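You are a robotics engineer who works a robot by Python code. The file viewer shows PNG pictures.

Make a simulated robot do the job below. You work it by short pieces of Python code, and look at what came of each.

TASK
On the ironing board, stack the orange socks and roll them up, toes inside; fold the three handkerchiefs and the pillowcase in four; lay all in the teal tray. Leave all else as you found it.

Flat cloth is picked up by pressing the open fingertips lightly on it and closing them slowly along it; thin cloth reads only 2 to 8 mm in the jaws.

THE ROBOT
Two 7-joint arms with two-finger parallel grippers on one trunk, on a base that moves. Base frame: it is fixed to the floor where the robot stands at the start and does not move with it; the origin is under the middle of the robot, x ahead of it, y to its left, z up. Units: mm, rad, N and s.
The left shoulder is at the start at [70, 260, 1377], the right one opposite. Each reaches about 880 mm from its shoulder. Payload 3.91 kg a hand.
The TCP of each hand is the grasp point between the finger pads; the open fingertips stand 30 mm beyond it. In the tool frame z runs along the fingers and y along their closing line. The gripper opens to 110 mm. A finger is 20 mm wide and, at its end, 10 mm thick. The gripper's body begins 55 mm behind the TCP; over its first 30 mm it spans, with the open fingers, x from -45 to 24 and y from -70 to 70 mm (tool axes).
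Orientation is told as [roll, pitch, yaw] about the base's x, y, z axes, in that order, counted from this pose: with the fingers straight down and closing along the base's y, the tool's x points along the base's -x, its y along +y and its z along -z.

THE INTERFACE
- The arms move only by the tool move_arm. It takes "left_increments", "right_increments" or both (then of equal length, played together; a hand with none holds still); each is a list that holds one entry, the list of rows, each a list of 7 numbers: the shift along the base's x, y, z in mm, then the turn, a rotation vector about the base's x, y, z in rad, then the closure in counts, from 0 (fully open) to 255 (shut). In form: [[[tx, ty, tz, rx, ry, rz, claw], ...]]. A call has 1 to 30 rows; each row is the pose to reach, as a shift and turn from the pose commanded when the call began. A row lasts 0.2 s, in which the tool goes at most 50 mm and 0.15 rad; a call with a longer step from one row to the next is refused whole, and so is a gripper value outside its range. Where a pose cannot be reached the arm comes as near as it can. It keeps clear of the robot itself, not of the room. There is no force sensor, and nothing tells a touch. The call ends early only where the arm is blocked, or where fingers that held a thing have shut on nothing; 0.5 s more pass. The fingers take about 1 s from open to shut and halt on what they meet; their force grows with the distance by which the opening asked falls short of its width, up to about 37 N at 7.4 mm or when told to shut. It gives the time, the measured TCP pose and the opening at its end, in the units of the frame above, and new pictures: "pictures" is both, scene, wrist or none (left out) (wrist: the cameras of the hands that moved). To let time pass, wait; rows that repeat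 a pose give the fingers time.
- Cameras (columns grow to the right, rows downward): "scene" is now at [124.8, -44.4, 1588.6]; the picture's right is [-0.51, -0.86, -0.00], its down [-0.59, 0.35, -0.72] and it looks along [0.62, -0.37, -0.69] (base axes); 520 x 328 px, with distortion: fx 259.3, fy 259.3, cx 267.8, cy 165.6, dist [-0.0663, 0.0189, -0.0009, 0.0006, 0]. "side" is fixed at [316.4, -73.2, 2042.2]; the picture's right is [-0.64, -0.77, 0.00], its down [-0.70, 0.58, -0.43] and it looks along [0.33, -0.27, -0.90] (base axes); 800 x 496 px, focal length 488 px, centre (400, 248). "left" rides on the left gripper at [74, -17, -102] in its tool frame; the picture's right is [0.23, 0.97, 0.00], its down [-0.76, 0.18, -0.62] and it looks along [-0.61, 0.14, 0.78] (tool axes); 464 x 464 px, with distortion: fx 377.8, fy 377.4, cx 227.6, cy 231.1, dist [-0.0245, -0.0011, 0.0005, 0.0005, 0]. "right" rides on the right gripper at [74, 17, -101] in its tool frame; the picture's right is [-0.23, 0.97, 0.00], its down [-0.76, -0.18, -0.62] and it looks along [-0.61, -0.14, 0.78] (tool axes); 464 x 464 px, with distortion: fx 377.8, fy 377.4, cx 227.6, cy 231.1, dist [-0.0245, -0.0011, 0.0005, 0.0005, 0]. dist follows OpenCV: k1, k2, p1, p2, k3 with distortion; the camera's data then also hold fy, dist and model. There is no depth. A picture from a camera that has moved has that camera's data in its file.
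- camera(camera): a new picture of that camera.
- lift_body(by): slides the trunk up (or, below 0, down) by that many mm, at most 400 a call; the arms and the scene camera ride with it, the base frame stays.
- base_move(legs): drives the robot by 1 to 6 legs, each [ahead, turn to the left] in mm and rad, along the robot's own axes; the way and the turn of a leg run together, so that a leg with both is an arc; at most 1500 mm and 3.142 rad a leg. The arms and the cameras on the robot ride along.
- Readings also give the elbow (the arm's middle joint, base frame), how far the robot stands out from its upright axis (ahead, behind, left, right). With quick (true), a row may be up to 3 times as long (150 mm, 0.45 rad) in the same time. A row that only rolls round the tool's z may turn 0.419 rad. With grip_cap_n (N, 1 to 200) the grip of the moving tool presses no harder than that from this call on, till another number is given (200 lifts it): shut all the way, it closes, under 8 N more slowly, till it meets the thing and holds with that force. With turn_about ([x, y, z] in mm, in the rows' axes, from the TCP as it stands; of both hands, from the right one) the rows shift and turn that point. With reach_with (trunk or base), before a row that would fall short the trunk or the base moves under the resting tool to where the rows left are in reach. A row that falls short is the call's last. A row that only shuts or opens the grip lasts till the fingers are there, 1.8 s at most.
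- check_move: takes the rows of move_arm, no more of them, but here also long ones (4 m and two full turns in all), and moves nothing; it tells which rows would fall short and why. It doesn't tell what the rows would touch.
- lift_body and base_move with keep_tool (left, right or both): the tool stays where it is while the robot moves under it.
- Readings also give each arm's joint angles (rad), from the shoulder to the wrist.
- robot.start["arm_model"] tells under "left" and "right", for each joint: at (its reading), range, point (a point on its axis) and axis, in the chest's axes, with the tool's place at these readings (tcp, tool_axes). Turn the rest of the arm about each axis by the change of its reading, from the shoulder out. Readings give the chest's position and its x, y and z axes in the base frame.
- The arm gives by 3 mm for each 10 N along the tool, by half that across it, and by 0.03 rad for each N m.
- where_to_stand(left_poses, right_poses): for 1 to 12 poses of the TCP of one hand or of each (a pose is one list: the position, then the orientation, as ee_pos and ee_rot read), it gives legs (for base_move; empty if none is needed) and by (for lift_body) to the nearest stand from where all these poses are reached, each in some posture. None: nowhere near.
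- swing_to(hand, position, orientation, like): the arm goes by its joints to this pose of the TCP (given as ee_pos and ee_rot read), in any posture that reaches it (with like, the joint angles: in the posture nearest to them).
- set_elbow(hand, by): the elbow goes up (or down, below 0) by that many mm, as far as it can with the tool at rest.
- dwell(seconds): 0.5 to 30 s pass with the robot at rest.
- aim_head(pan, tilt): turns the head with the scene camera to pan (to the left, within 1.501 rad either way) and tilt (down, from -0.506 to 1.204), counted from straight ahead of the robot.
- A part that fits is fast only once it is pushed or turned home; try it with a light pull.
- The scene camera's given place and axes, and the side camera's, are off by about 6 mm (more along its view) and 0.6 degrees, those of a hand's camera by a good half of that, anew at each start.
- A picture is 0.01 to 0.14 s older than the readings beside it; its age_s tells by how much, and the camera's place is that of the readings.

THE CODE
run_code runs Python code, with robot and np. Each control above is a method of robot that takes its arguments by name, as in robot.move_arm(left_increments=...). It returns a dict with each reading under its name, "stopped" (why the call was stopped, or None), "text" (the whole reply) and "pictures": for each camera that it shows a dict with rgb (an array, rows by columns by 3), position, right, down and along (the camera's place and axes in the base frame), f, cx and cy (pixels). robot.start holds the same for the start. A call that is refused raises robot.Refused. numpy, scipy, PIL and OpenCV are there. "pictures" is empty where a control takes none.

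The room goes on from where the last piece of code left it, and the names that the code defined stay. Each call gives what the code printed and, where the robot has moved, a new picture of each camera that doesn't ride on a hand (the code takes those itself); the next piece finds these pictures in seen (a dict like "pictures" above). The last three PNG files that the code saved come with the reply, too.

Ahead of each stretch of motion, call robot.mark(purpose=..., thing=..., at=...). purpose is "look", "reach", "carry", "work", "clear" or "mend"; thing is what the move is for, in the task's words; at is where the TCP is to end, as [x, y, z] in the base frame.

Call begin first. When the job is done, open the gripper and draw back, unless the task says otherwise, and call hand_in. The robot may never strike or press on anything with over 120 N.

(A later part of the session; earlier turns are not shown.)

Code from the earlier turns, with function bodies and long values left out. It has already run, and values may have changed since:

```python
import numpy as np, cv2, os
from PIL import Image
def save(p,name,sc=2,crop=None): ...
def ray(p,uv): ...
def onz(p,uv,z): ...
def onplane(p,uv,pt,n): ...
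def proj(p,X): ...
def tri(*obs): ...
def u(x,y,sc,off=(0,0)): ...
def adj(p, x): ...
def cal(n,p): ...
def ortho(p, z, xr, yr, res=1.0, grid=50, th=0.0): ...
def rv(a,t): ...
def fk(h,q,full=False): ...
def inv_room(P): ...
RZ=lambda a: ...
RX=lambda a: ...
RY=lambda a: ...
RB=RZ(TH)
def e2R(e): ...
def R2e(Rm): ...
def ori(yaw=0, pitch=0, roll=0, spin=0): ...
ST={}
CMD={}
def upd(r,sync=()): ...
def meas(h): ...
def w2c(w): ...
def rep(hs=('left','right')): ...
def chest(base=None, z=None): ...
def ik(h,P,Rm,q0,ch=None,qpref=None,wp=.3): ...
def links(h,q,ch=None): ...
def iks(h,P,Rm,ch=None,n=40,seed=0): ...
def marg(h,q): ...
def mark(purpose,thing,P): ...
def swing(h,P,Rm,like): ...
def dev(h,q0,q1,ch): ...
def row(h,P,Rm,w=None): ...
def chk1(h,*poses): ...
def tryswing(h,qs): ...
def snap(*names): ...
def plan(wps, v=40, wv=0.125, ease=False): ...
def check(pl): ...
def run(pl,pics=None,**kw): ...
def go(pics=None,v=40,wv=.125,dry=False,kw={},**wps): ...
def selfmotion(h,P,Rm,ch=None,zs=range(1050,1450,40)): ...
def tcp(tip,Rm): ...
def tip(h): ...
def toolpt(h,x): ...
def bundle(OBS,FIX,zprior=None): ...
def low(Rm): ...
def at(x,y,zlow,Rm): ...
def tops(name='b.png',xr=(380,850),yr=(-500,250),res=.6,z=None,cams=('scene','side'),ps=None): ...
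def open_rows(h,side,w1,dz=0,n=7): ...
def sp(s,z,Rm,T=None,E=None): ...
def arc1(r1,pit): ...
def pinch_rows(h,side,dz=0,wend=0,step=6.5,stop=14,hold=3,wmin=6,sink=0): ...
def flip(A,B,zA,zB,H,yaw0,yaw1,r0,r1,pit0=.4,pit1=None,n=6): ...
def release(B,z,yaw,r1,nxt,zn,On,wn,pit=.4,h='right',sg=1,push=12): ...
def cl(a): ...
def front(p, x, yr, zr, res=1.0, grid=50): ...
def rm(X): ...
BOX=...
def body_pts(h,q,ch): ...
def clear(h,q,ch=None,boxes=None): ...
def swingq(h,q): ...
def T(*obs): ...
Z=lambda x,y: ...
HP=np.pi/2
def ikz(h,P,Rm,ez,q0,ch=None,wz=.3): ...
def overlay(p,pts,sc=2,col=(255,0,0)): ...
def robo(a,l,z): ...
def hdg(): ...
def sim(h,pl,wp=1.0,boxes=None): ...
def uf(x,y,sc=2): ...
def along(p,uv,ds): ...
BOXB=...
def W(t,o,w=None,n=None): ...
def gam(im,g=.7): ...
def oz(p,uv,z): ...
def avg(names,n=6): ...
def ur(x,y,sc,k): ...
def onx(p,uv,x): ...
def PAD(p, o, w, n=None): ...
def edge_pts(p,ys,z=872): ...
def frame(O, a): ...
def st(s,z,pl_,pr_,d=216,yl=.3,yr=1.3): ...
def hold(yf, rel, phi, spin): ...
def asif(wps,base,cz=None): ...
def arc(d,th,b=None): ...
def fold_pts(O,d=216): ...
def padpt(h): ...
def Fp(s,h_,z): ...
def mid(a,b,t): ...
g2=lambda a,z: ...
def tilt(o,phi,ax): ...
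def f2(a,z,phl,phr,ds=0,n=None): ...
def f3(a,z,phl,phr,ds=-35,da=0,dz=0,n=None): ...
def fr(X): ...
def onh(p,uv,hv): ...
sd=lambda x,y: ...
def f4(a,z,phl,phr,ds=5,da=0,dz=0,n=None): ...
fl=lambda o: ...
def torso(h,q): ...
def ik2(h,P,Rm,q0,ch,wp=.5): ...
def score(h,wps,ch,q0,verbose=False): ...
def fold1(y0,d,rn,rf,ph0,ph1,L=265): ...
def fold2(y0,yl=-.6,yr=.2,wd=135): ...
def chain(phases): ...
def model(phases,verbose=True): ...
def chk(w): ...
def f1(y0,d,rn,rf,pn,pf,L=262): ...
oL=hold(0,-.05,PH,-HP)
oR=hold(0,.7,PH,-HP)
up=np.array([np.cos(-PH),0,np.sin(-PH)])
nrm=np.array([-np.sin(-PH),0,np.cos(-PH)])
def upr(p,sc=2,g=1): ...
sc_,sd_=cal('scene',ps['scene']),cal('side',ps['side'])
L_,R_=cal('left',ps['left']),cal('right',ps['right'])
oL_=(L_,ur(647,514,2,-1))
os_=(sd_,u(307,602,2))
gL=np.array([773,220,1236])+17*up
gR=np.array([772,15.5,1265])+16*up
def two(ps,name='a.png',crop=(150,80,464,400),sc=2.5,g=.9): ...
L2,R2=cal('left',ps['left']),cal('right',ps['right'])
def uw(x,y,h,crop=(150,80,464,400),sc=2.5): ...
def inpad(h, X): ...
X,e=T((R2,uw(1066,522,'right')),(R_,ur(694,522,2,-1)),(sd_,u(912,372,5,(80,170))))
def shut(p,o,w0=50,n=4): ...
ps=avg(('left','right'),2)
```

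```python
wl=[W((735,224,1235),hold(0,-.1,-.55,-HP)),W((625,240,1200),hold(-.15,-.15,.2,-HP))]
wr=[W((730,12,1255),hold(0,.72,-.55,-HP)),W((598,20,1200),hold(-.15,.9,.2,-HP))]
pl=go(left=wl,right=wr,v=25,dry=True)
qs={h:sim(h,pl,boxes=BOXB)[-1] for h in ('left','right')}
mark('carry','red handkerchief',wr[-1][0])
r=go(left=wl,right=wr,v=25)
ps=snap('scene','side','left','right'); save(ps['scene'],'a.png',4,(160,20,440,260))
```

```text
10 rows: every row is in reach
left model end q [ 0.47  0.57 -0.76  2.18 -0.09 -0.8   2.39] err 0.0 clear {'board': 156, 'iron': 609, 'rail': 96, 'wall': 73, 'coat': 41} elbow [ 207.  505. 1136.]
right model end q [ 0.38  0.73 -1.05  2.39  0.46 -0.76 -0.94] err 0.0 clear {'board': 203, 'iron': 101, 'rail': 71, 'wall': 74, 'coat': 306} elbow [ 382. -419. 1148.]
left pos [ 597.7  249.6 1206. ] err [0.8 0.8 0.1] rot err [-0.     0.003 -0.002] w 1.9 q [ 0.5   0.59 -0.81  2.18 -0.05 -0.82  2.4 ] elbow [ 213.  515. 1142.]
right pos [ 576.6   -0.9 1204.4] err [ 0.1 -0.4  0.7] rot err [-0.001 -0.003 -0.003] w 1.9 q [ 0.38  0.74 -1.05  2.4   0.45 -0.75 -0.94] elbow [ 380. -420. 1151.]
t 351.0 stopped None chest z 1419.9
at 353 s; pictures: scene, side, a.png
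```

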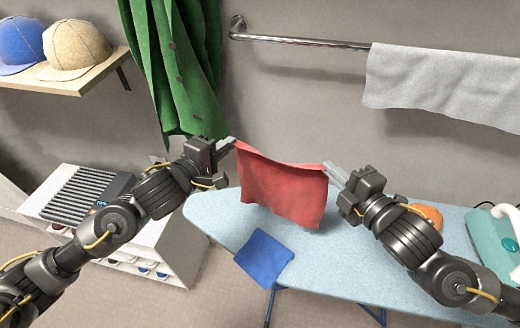

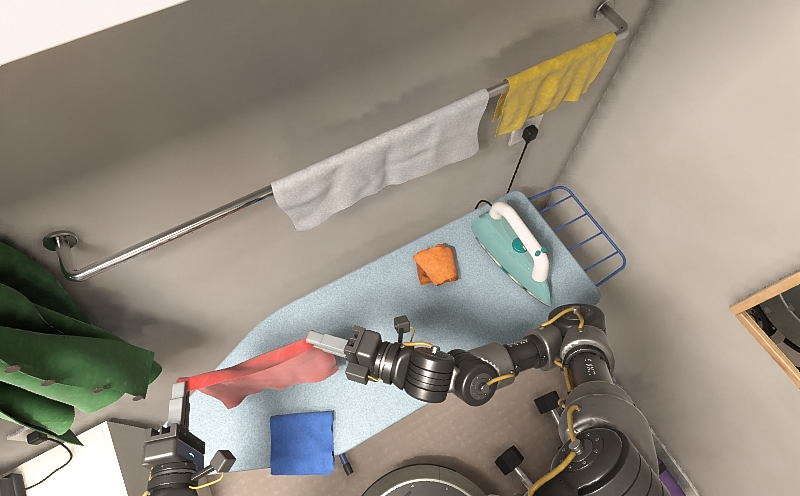

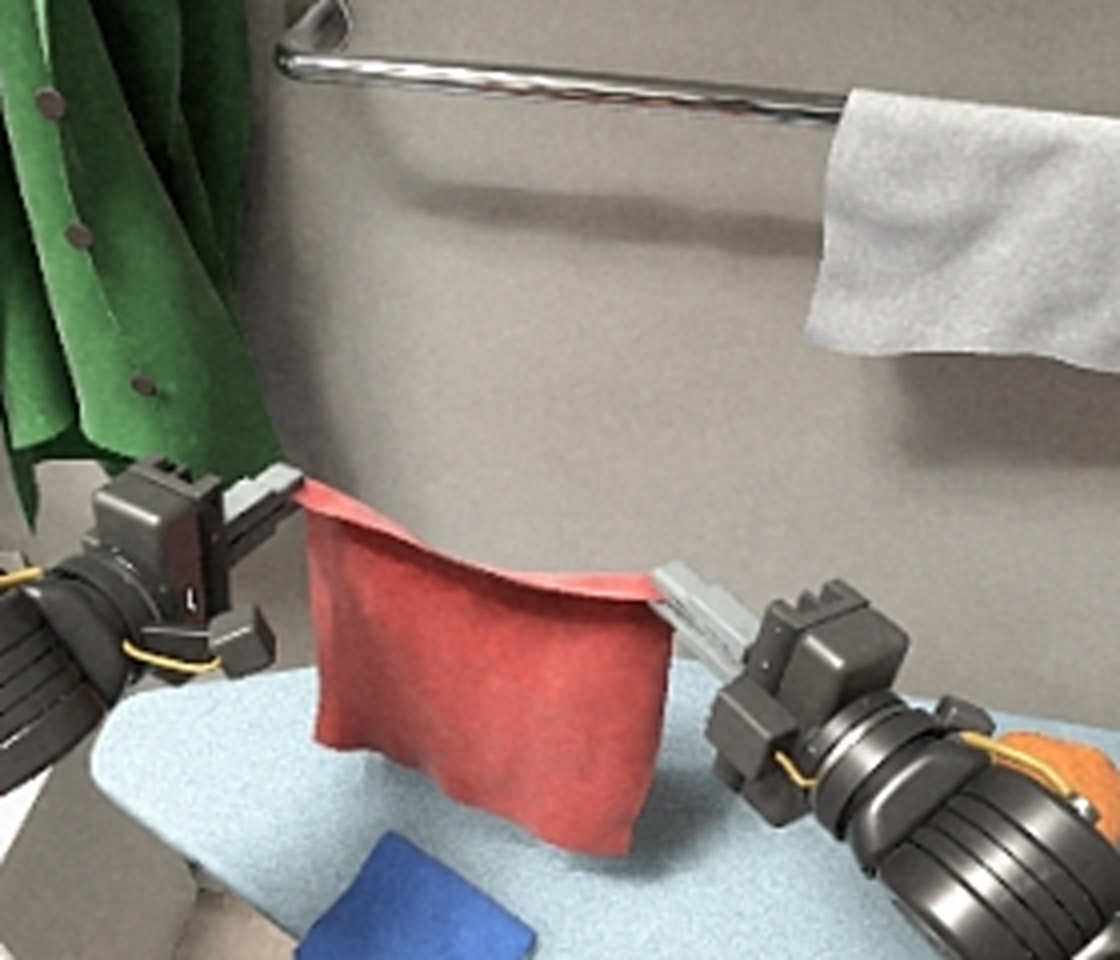

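```python
def f2a(y0,yl,yr,wd=130):
    out={'left':[],'right':[]}
    for x,z,ph in ((385,880,0),(428,882,0),(440,1000,.2),(410,1150,.3)):
        out['left'].append(W((x,y0-12,z),hold(0,yl,ph,-HP))); out['right'].append(W((x,y0-wd+12,z),hold(0,yr,ph,-HP)))
    return out
def f2b(y0,yl,yr,wd=130):
    out={'left':[],'right':[]}
    for x,z,ph in ((400,1140,.3),(460,1100,.35),(555,1000,.45),(428,892,.1)):
        out['left'].append(W((x,y0-12,z),hold(0,yl,ph,-HP))); out['right'].append(W((x,y0-wd+12,z),hold(0,yr,ph,-HP)))
    return out
y0=-130
for B2,back in (((20,205,-.9),120),):
    B3=arc(-back,0,B2)
    ph=[(B2,1420,f1(y0,230,(1.1,.95),.2,(.9,.55),(.7,.65))),(B2,1420,f2a(y0,-.85,.1)),(B3,1420,f2b(25,-.85,.1))]
    model(ph); print(chk(chain(ph)))
```

```text
left
  base [ 20.  205.   -0.9]
     [ 654. -130. 1152.] [ 0.77  0.8  -0.55  1.82 -1.06 -0.59  2.89] m 0.11 elb [ 602.  310. 1241.] board 241 coat -15
     [ 654. -210. 1077.] [ 0.71  0.56 -0.55  1.5  -0.81 -0.64  2.49] m 0.51 elb [ 559.  243. 1187.] board 165 coat 60
     [ 654. -312.  995.] [ 0.83  0.28 -0.69  0.91 -0.48 -0.42  2.14] m 0.39 elb [ 515.  139. 1189.] board 83 iron 128
     [ 654. -240.  975.] [ 0.63  0.4  -0.55  1.18 -0.51 -0.47  2.12] m 0.58 elb [ 514.  215. 1148.] board 63 coat 113
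     [ 654. -149.  894.] [ 0.4   0.49 -0.52  1.21 -0.41 -0.29  2.03] m 0.6 elb [ 496.  291. 1118.] board -10 coat 91
  base [ 20.  205.   -0.9]
     [ 385. -142.  880.] [ 0.08 -0.09 -1.07  0.87  1.18  0.21  2.12] m -0.2 elb [ 249.  239. 1048.] board 38 coat 314
     [ 428. -142.  882.] [ 0.09 -0.03 -0.97  0.95  1.06  0.23  2.08] m 0.09 elb [ 272.  250. 1045.] board -4 coat 314
     [ 440. -142. 1000.] [ 0.06  0.17 -1.01  1.7   1.04 -0.27  1.78] m 0.33 elb [ 322.  303. 1044.] board 68 coat 264
     [ 410. -142. 1150.] [ 0.1  -0.03 -0.97  2.2   1.28 -0.56  1.13] m 0.03 elb [ 271.  246. 1046.] board 171 coat 314
  base [-54.59 299.    -0.9 ]
     [ 400.   13. 1140.] [-0.03  0.15 -0.74  2.33  1.02 -0.66  1.32] m 0.18 elb [ 227.  421. 1042.] board 201 coat 328
     [ 460.   13. 1100.] [ 0.    0.35 -0.66  2.18  0.8  -0.7   1.77] m 0.34 elb [ 298.  456. 1058.] board 163 coat 283
     [ 555.   13. 1000.] [ 0.05  0.5  -0.53  1.78  0.39 -0.49  2.36] m 0.64 elb [ 352.  476. 1082.] board 71 coat 207
     [428.  13. 892.] [-0.07  0.16 -0.68  1.33  0.74  0.18  1.98] m 0.57 elb [ 225.  434. 1043.] board -1 coat 344
right
  base [ 20.  205.   -0.9]
     [ 424. -130. 1152.] [ 0.53  0.08 -1.26  2.02  0.7  -1.1  -0.63] m 0.25 elb [ -18. -169. 1097.] board 244 iron 339
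     [ 424. -210. 1077.] [ 0.53  0.24 -1.19  1.82  0.36 -0.85 -0.32] m 0.51 elb [ -65. -206. 1103.] board 167 iron 243
     [ 424. -312.  995.] [ 0.57  0.28 -1.17  1.45  0.27 -0.52 -0.23] m 0.68 elb [ -70. -226. 1115.] board 83 iron 139
     [ 424. -240.  975.] [ 0.48  0.18 -1.29  1.47  0.55 -0.57 -0.47] m 0.59 elb [ -58. -179. 1090.] board 62 iron 208
     [ 424. -149.  894.] [ 0.33 -0.04 -1.42  1.12  0.83 -0.36 -0.61] m 0.36 elb [ -24.  -81. 1065.] board 0 iron 299
  base [ 20.  205.   -0.9]
     [ 385. -248.  880.] [ 0.53  0.12 -1.37  0.57  0.4   0.78 -0.71] m 0.16 elb [ -30. -176. 1097.] board 39 iron 230
     [ 428. -248.  882.] [ 0.62 -0.09 -1.08  0.2   0.    0.98 -1.07] m -0.18 elb [  49. -154. 1124.] board -2 iron 202
     [ 440. -248. 1000.] [ 0.62  0.32 -1.12  1.31 -0.12  0.08 -0.89] m 0.67 elb [ -73. -244. 1128.] board 80 iron 192
     [ 410. -248. 1150.] [ 0.8   0.5  -1.04  1.81 -0.4  -0.34 -0.53] m 0.7 elb [-102. -311. 1191.] board 234 iron 241
  base [-54.59 299.    -0.9 ]
     [ 400.  -93. 1140.] [ 0.83  0.3  -1.15  1.71 -0.3  -0.45 -0.59] m 0.7 elb [-107. -190. 1179.] board 225 iron 353
     [ 460.  -93. 1100.] [ 0.88  0.15 -1.21  1.41 -0.27 -0.35 -0.62] m 0.55 elb [ -50. -167. 1187.] board 182 iron 310
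     [ 555.  -93. 1000.] [ 1.01 -0.33 -1.53  0.37 -0.14  0.18 -0.48] m 0.01 elb [  88.  -55. 1237.] board 84 iron 262
     [428. -93. 892.] [ 0.63 -0.19 -1.15  0.29  0.05  0.7  -1.03] m -0.05 elb [   4.  -32. 1132.] board 0 iron 313
every row is in reach
at 355 s; pictures: scene, side
```

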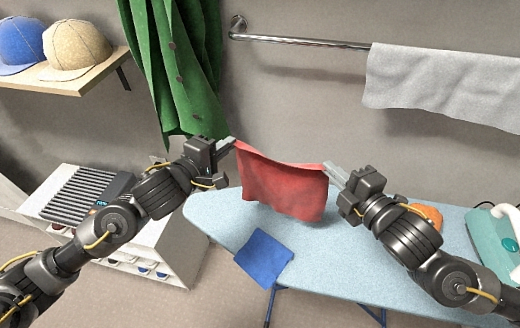

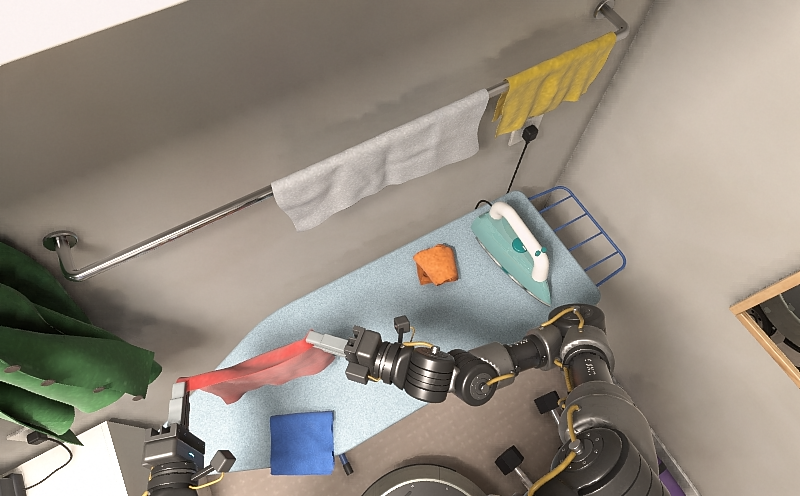

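```python
ps=avg(('scene','side'),3); sc_,sd_=cal('scene',ps['scene']),cal('side',ps['side'])
save(sc_,'a.png',5,(120,40,360,240)); save(sd_,'b.png',4,(0,240,360,460))
c,_=chest(); b0=(c[0],c[1],hdg()); B2=(20,200,-.9)
def route(b0,B,back=True):
    # turn in place, then one arc that ends at B
    d=np.array(B[:2])-b0[:2]; a=np.arctan2(*(-d if back else d)[::-1]); th=2*((B[2]-a+np.pi)%(2*np.pi)-np.pi)
    L=np.linalg.norm(d)*(th/2/np.sin(th/2) if abs(th)>1e-6 else 1)
    return [[0,(B[2]-th-b0[2]+np.pi)%(2*np.pi)-np.pi],[-L if back else L,th]]
def sweep(legs,qs=None,boxes=None,n=8):
    c,_=chest(); b=(c[0],c[1],hdg()); mn={}
    qs=qs or {h:np.array(ST[h+'_joint angles']) for h in ('left','right')}
    for d,th in legs:
        for t in np.arange(1,n+1)/n:
            bb=arc(d*t,th*t,b)
            for h,q in qs.items():
                for k,v in clear(h,q,chest(bb),boxes or {**BOX,**BOXB}).items(): mn[k]=min(mn.get(k,(9999,)),(v,h))
        b=bb
    print('end',np.round(b,2),mn)
legs=route(np.array(b0),B2); print(legs); sweep(legs)
```

```text
[[0, np.float64(-1.8730758198299822)], [np.float64(-199.03555562862041), np.float64(0.7390758198299823)]]
end [ 20.  200.   -0.9] {'shelf': (87, 'right'), 'tray': (114, 'right'), 'dehum': (501, 'right'), 'board': (203, 'left'), 'iron': (149, 'left'), 'rail': (155, 'left'), 'wall': (187, 'left'), 'coat': (63, 'left')}
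at 355 s; pictures: a.png, b.png
```

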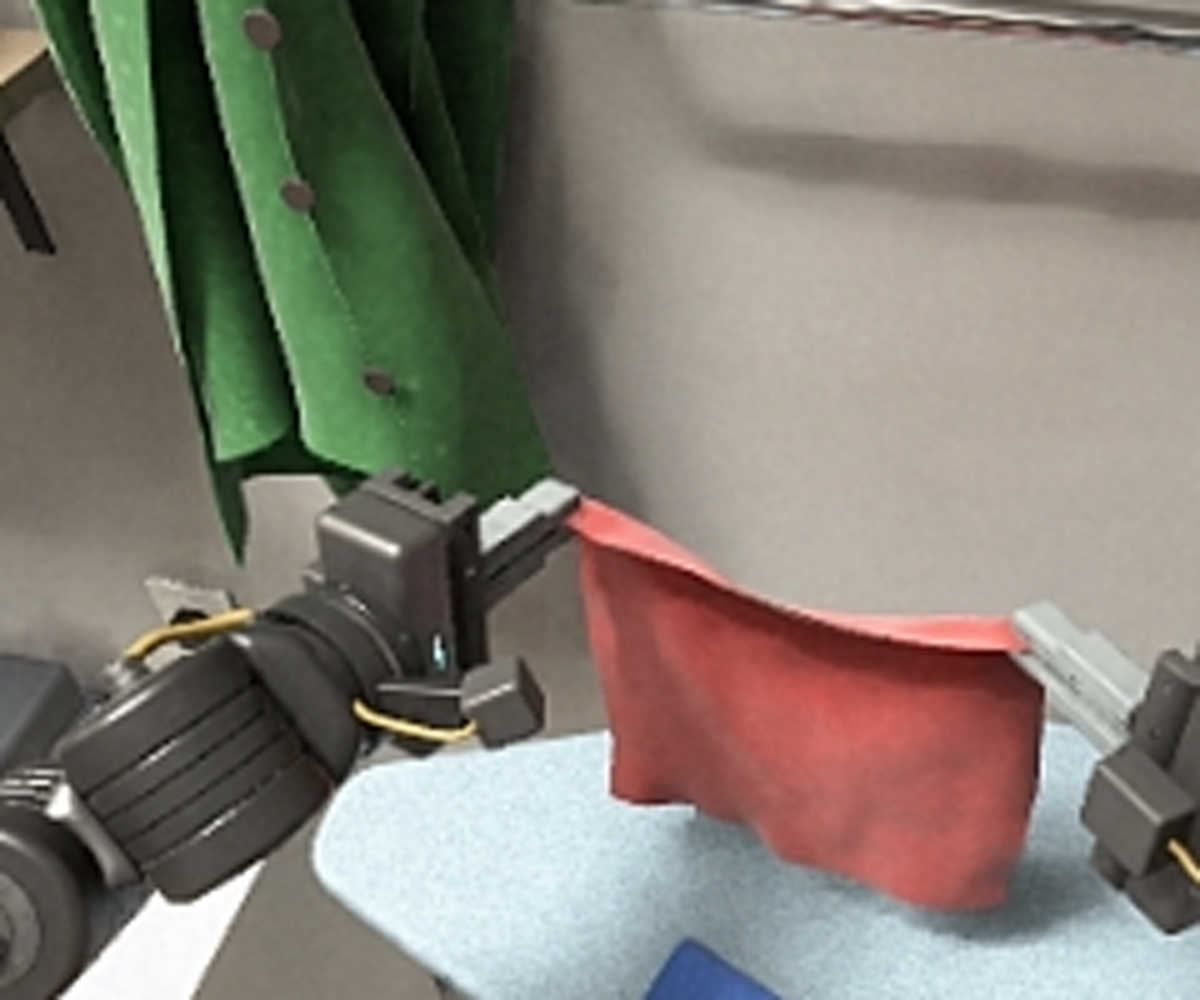

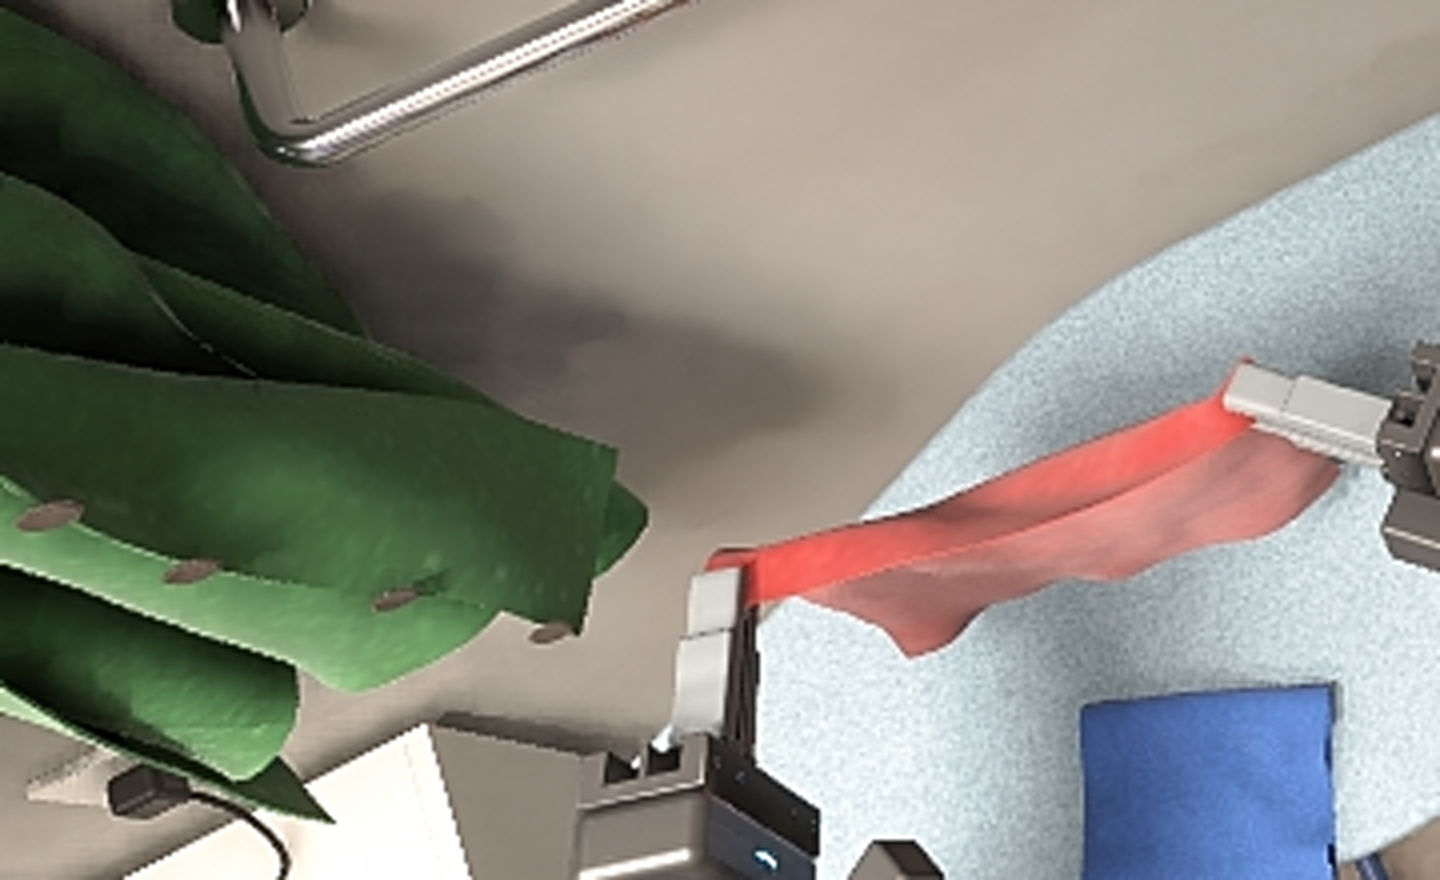

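```python
S=lambda x,y:(sc_,u(x,y,5,(120,40))); D=lambda x,y:(sd_,u(x,y,4,(0,240)))
for a,b in (((262,30),(50,515)),((296,195),(192,571)),((377,381),(394,599)),((555,480),(616,450))): print(T(S(*a),D(*b)))
print('bottom left',T(S(611,795),D(908,657)))
print('bottom right',[oz(sc_,u(1003,903,5,(120,40)),z).round() for z in (940,950,960)])
print('hem mid',T(S(790,612),D(1000,545)),T(S(760,600),D(960,558)))
print(tip('left'),tip('right'))
```

```text
(array([ 682.9,  375.1, 1390.2]), [0.3, 0.3])
(array([ 678.6,  378.1, 1315.5]), [0.5, 0.5])
(array([ 678.3,  362.3, 1211.8]), [0.1, 0.1])
(array([ 748.9,  304.3, 1092.6]), [0.7, 0.7])
bottom left (array([630.7, 246.1, 944.3]), [0.3, 0.3])
bottom right [array([613.,  -2., 940.]), array([607.,  -1., 950.]), array([601.,  -0., 960.])]
hem mid (array([ 585.1,  131.4, 1196.5]), [6.0, 6.0]) (array([ 587.5,  146.6, 1198.4]), [7.1, 7.1])
[ 625.7619  240.794  1200.0194] [ 598.2246   19.5616 1200.7394]
at 355 s; pictures: none, as the robot has not moved
```

```python
mark('carry','red handkerchief',(405,-112,1165))
upd(robot.base_move(legs=[[float(a),float(b)] for a,b in legs]),('left','right')); rep(); print(chest()[0],hdg(),tip('left'),tip('right'))
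for h in ('left','right'): print(h,CMD[h][1][:,2])
for rf0,pf0 in ((.2,.7),(.4,.55),(.3,.5)):
    w=f1(-135,230,(1.1,.95),.2,(.9,.55),(.7,.65),L=275)
    w['left'][0]=W((654,-135,1165),hold(-HP,rf0,pf0,-HP)); w['left'][1]=W((654,-215,1090),hold(-HP,rf0,pf0,-HP))
    pl=go(**w,dry=True); sim('left',pl,boxes=BOXB)
sim('right',pl,boxes=BOXB);
```

```text
left pos [ 443.8 -168.2 1206.2] err [0. 0. 0.] rot err [0. 0. 0.] w 1.9 q [ 0.5   0.6  -0.83  2.18 -0.04 -0.81  2.4 ] elbow [ 528.  291. 1144.]
right pos [ 207.3 -253.2 1204.7] err [0. 0. 0.] rot err [0. 0. 0.] w 1.9 q [ 0.38  0.74 -1.05  2.4   0.45 -0.75 -0.93] elbow [-255. -250. 1151.]
t 361.9 stopped None chest z 1419.9
[  17.5444  206.3998 1419.9   ] -0.919 [ 447.3078 -197.4038 1200.3664] [ 234.9028 -264.3899 1201.0389]
left [ 0.1183 -0.9738 -0.1945]
right [ 0.9192 -0.3744 -0.122 ]
23 rows: every row is in reach
left model end q [ 0.35  0.4  -0.26  1.19 -0.51 -0.35  1.84] err 0.0 clear {'board': -10, 'iron': 123, 'rail': 77, 'wall': 170, 'coat': -2} elbow [ 467.  275. 1099.]
23 rows: every row is in reach
left model end q [ 0.33  0.35 -0.15  1.18 -0.55 -0.39  1.76] err 0.0 clear {'board': -10, 'iron': 123, 'rail': 138, 'wall': 184, 'coat': 12} elbow [ 454.  268. 1092.]
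23 rows: every row is in reach
left model end q [ 0.33  0.35 -0.16  1.18 -0.55 -0.39  1.77] err 0.0 clear {'board': -10, 'iron': 123, 'rail': 126, 'wall': 184, 'coat': 11} elbow [ 455.  268. 1093.]
right model end q [ 0.32 -0.06 -1.37  1.1   0.78 -0.33 -0.62] err 0.0 clear {'board': 0, 'iron': 135, 'rail': 383, 'wall': 436, 'coat': 459} elbow [ -28.  -74. 1066.]
at 364 s; pictures: scene, side
```

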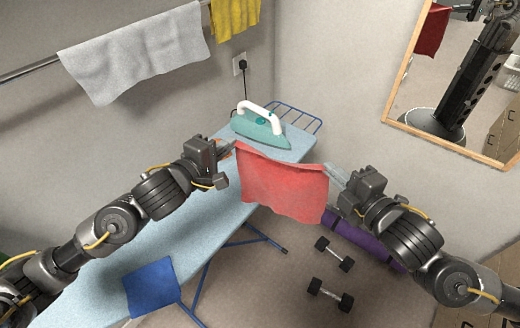

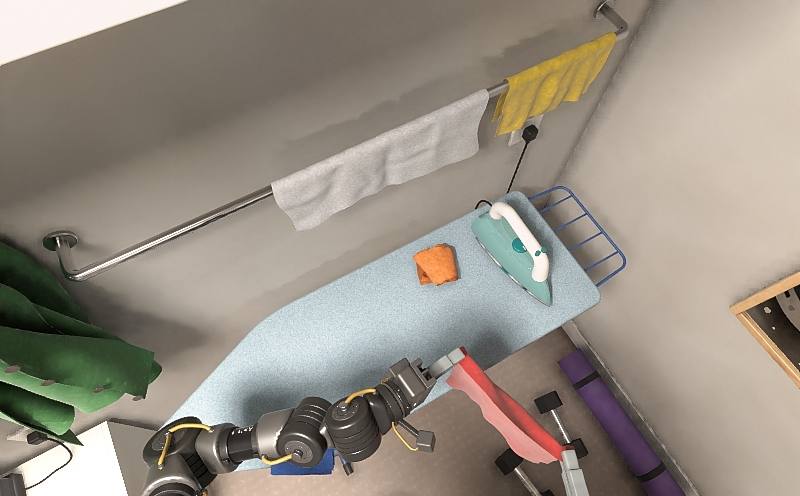

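```python
wl=[W((655,-128,1162),hold(-HP,.35,.58,-HP))]; wr=[W((424,-128,1162),hold(-HP,1.08,.85,-HP))]
pl=go(left=wl,right=wr,v=28,dry=True); sim('left',pl,boxes=BOXB); sim('right',pl,boxes=BOXB)
mark('carry','red handkerchief',wr[-1][0])
go(left=wl,right=wr,v=28)
ps=avg(('scene','side','left','right'),2); sc_,sd_=cal('scene',ps['scene']),cal('side',ps['side'])
save(sc_,'a.png',5,(120,100,360,280)); save(sd_,'b.png',4,(280,240,560,460))
```

```text
9 rows: every row is in reach
left model end q [ 0.51  0.65 -0.21  1.94 -1.   -0.83  2.69] err 0.0 clear {'board': 217, 'iron': 308, 'rail': 122, 'wall': 200, 'coat': 24} elbow [ 552.  306. 1169.]
right model end q [ 0.44 -0.03 -1.17  2.01  0.78 -1.09 -0.91] err 0.0 clear {'board': 253, 'iron': 337, 'rail': 385, 'wall': 436, 'coat': 451} elbow [ -12. -120. 1084.]
left pos [ 645.1 -104.4 1177. ] err [ 0.4  0.  -0.4] rot err [0.002 0.003 0.   ] w 1.9 q [ 0.78  0.93 -0.81  1.96 -0.66 -0.74  2.9 ] elbow [ 613.  340. 1262.]
right pos [ 400.  -118.5 1171.4] err [ 2.5  0.2 -1.2] rot err [-0.004 -0.002  0.002] w 1.9 q [ 0.35 -0.07 -1.06  2.01  0.7  -1.07 -0.99] elbow [ -14.  -84. 1072.]
t 367.5 stopped None chest z 1419.7
at 370 s; pictures: scene, side, a.png, b.png
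```

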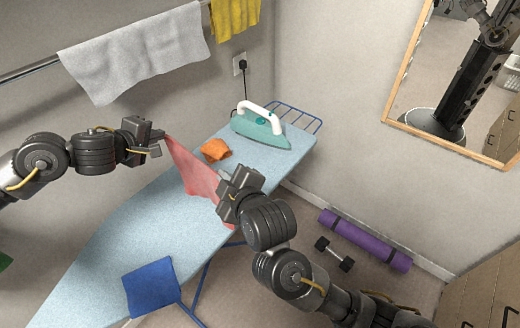

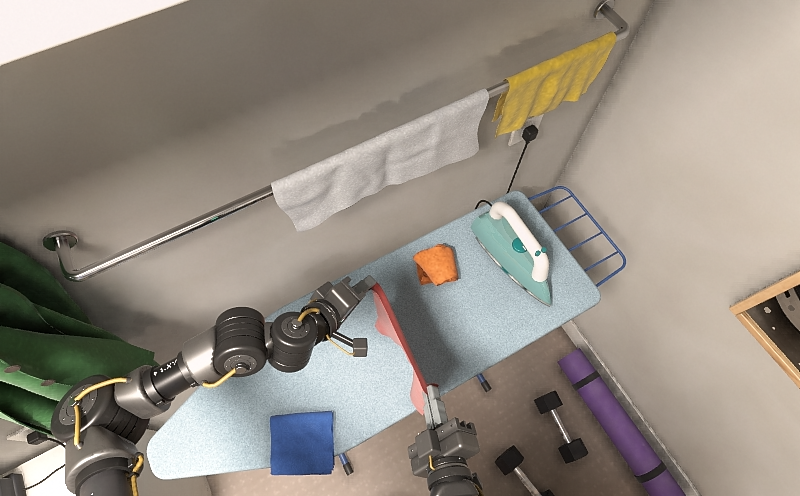

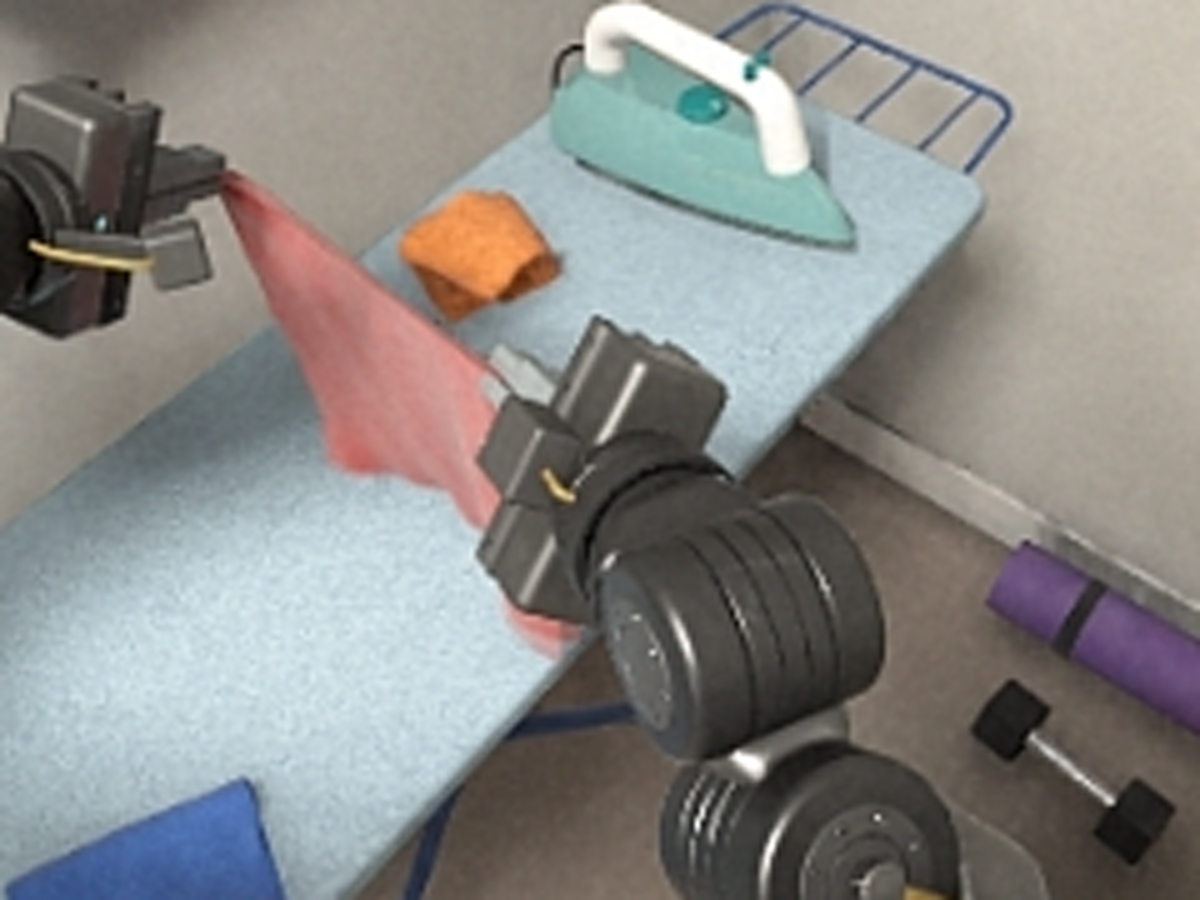

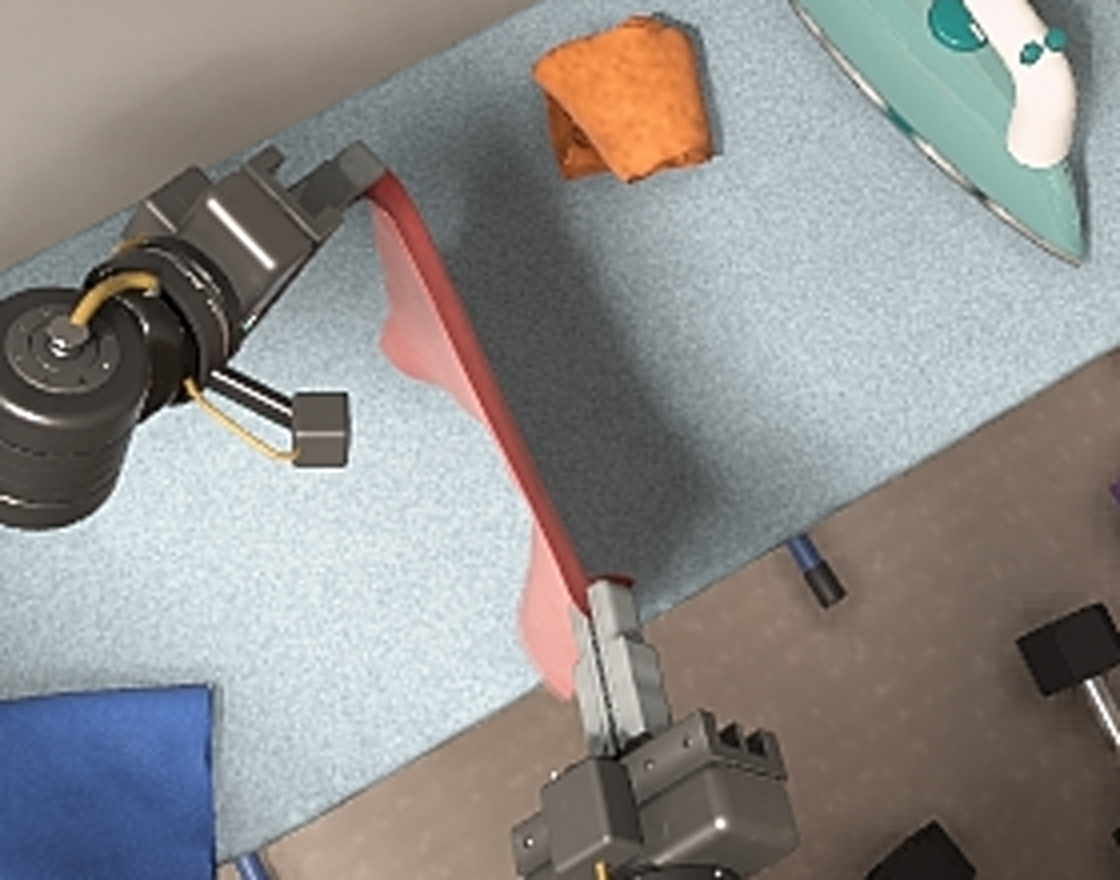

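```python
S=lambda x,y:(sc_,u(x,y,5,(120,100))); D=lambda x,y:(sd_,u(x,y,4,(280,240)))
print('near',T(S(556,658),D(568,700)),'far',T(S(332,465),D(380,345)))
print(tip('left'),tip('right'))
Image.fromarray(np.hstack([upr(ps['left'],1.6),upr(ps['right'],1.6)])).save('a.png')
print(edge_pts(sd_,[-60,-200,-260,-320]))
```

```text
near (array([ 416.4, -111.8,  913.1]), [4.6, 4.6]) far (array([ 644.4, -119. ,  902.5]), [1.8, 1.8])
[ 655.3525 -127.9533 1161.4724] [ 426.5191 -127.806  1160.877 ]
[np.float64(432.5), None, np.float64(436.5), np.float64(436.5)]
at 370 s; pictures: a.png
```

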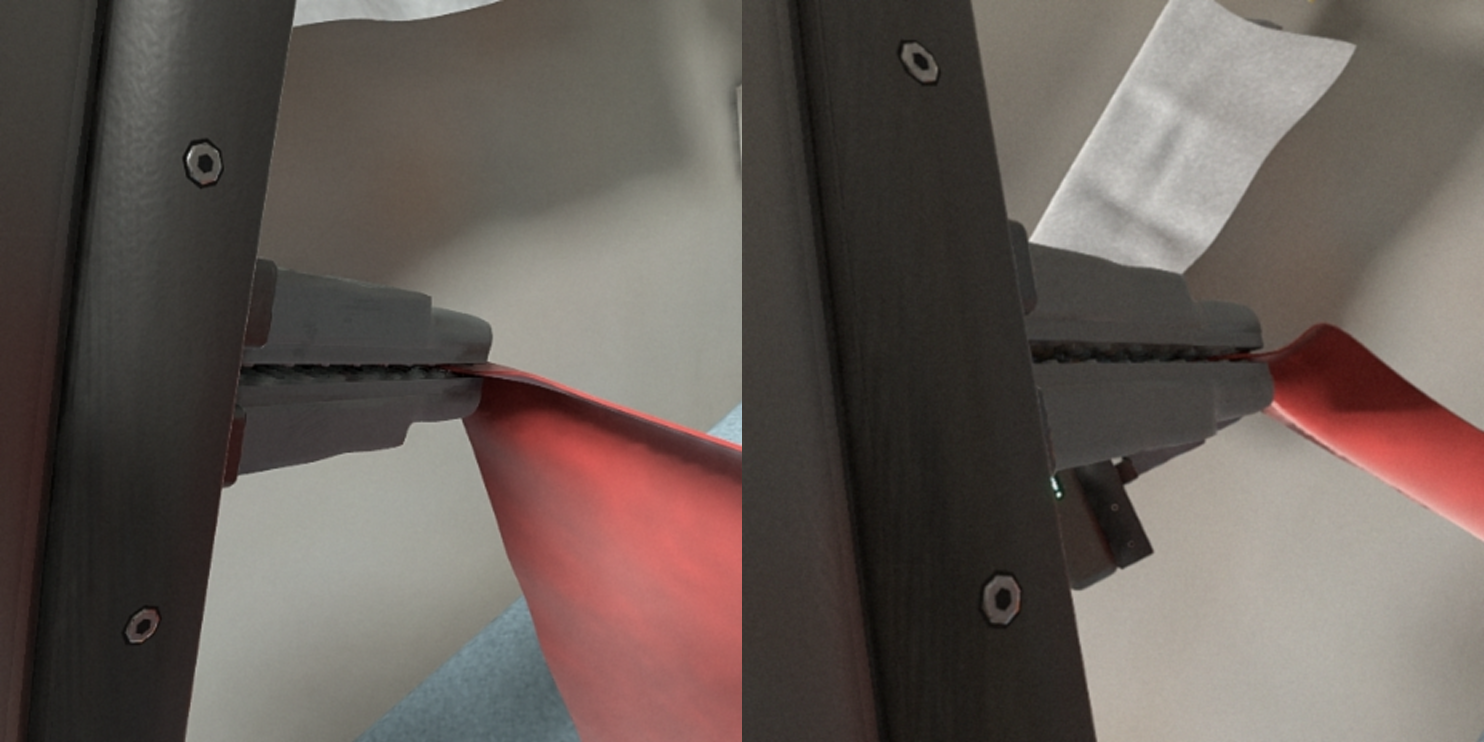

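```python
xn,xf=426,653
wl=[W((xf,-148,1138),hold(-HP,.33,.58,-HP),None,2),W((xf,-220,1082),hold(-HP,.28,.6,-HP),None,3),W((xf,-322,1000),hold(-HP,.2,.65,-HP),None,5)]
wr=[W((xn,-148,1138),hold(-HP,1.06,.85,-HP)),W((xn,-220,1082),hold(-HP,1.0,.8,-HP)),W((xn,-322,1000),hold(-HP,.92,.7,-HP))]
pl=go(left=wl,right=wr,dry=True); sim('left',pl,boxes=BOXB); sim('right',pl,boxes=BOXB)
mark('work','red handkerchief',wr[-1][0])
go(left=wl,right=wr)
ps=avg(('scene','side'),3); sc_,sd_=cal('scene',ps['scene']),cal('side',ps['side'])
tops('a.png',(380,720),(-380,-60),.45,ps=ps)
```

```text
10 rows: every row is in reach
left model end q [ 0.77  0.21 -0.41  0.89 -0.49 -0.49  1.9 ] err 0.0 clear {'board': 88, 'iron': 118, 'rail': 125, 'wall': 185, 'coat': -15} elbow [ 489.  126. 1172.]
right model end q [ 0.55  0.19 -1.07  1.43  0.28 -0.63 -0.38] err 0.0 clear {'board': 88, 'iron': 130, 'rail': 389, 'wall': 433, 'coat': 456} elbow [ -57. -200. 1106.]
left pos [ 647.5 -299.7 1016.5] err [ 0.4 -1.2 -1.3] rot err [ 0.001 -0.001  0.005] w 1.9 q [ 0.92  0.34 -0.97  0.89 -0.39 -0.31  2.38] elbow [ 532.  133. 1213.]
right pos [ 402.7 -309.9 1010.5] err [ 0.6 -1.8 -1.2] rot err [ 0.001 -0.     0.003] w 1.9 q [ 0.42  0.11 -0.81  1.43  0.19 -0.59 -0.6 ] elbow [ -52. -156. 1083.]
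t 373.5 stopped None chest z 1419.6
at 374 s; pictures: scene, side, a.png
```

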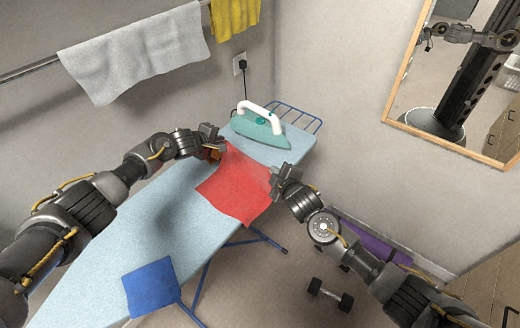

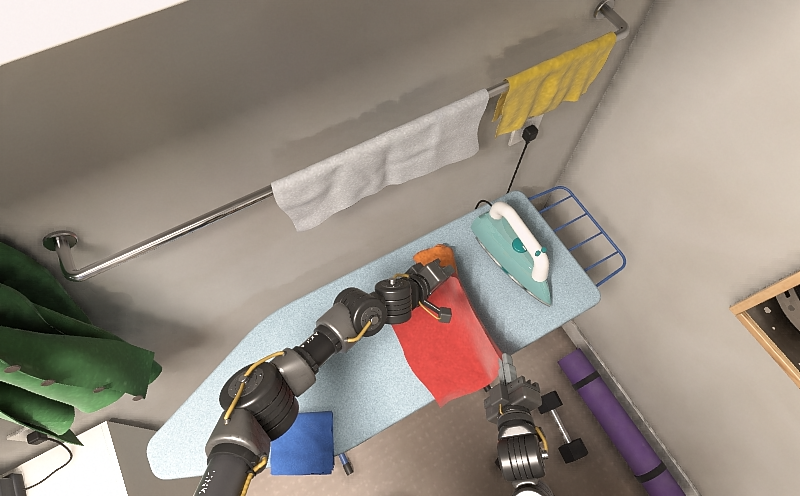

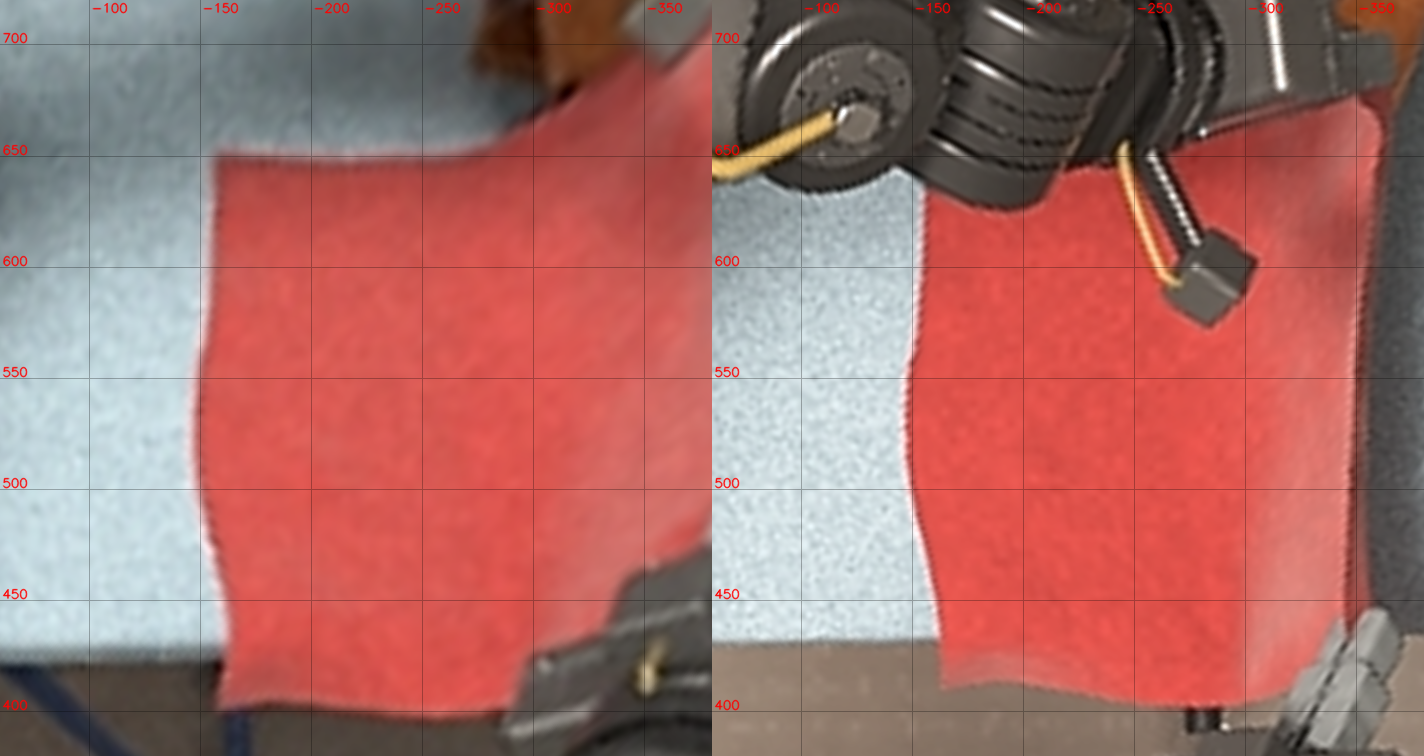

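```python
for rf,pf,y in ((.35,.58,-128),(.5,.55,-130),(.55,.45,-130),(.5,.65,-135)):
    P,o,*_=W((667,y,1156),hold(-HP,rf,pf,-HP))
    for ez in (1262,1220):
        q,e=ikz('left',P,o,ez,[.78,.93,-.81,1.96,-.66,-.74,2.9]); print(rf,pf,y,q.round(2),round(e,1),links('left',q)[1].round())
print('near corner',T((sc_,proj(sc_,RB@np.array([400,-159,882]))[0]),(sd_,proj(sd_,RB@np.array([411,-164,882]))[0])))
```

```text
0.35 0.58 -128 [ 0.76  0.95 -0.8   1.92 -0.61 -0.69  2.85] 0.0 [ 611.  345. 1262.]
0.35 0.58 -128 [ 0.61  0.84 -0.52  1.91 -0.76 -0.73  2.76] 0.0 [ 589.  336. 1220.]
0.5 0.55 -130 [ 0.79  0.94 -0.96  1.97 -0.37 -0.91  2.78] 0.0 [ 611.  338. 1262.]
0.5 0.55 -130 [ 0.62  0.85 -0.68  1.97 -0.47 -0.93  2.67] 0.0 [ 589.  336. 1220.]
0.55 0.45 -130 [ 0.8   0.96 -1.14  1.98  0.02 -0.92  2.61] 0.0 [ 611.  343. 1262.]
0.55 0.45 -130 [ 0.61  0.89 -0.84  1.98 -0.07 -0.92  2.5 ] 0.0 [ 588.  347. 1220.]
0.5 0.65 -135 [ 0.84  0.88 -0.88  1.94 -0.7  -0.95  2.93] 0.0 [ 612.  311. 1262.]
0.5 0.65 -135 [ 0.69  0.79 -0.61  1.93 -0.79 -0.99  2.81] 0.0 [ 590.  306. 1220.]
near corner (array([ 412.7, -168.9,  851.7]), [1.0, 1.0])
at 374 s; pictures: none, as the robot has not moved
```

```python
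xn,xf=440,666
wl=[W((656,-222,1085),hold(-HP,.33,.6,-HP),None,4),W((xf,-132,1158),hold(-HP,.48,.6,-HP),None,5)]
wr=[W((429,-222,1085),hold(-HP,.98,.8,-HP)),W((xn,-132,1158),hold(-HP,1.02,.85,-HP))]
pl=go(left=wl,right=wr,dry=True)
mark('mend','red handkerchief',wr[-1][0])
go(left=wl,right=wr)
ps=avg(('scene','side'),2); sc_,sd_=cal('scene',ps['scene']),cal('side',ps['side'])
save(sc_,'a.png',5,(120,100,360,280)); save(sd_,'b.png',4,(280,240,560,460))
```

```text
9 rows: every row is in reach
left pos [ 652.2 -111.1 1172.3] err [ 0.  -1.1 -0.7] rot err [ 0.006  0.002 -0.001] w 1.9 q [ 0.78  0.88 -0.82  1.95 -0.61 -0.91  2.84] elbow [ 608.  325. 1250.]
right pos [ 414.8 -122.5 1169. ] err [ 0.4 -0.9 -0.8] rot err [-0.005  0.003  0.001] w 1.9 q [ 0.42 -0.11 -1.13  1.93  0.87 -1.1  -1.06] elbow [  13.  -93. 1086.]
t 376.7 stopped None chest z 1420.6
at 379 s; pictures: scene, side, a.png, b.png
```

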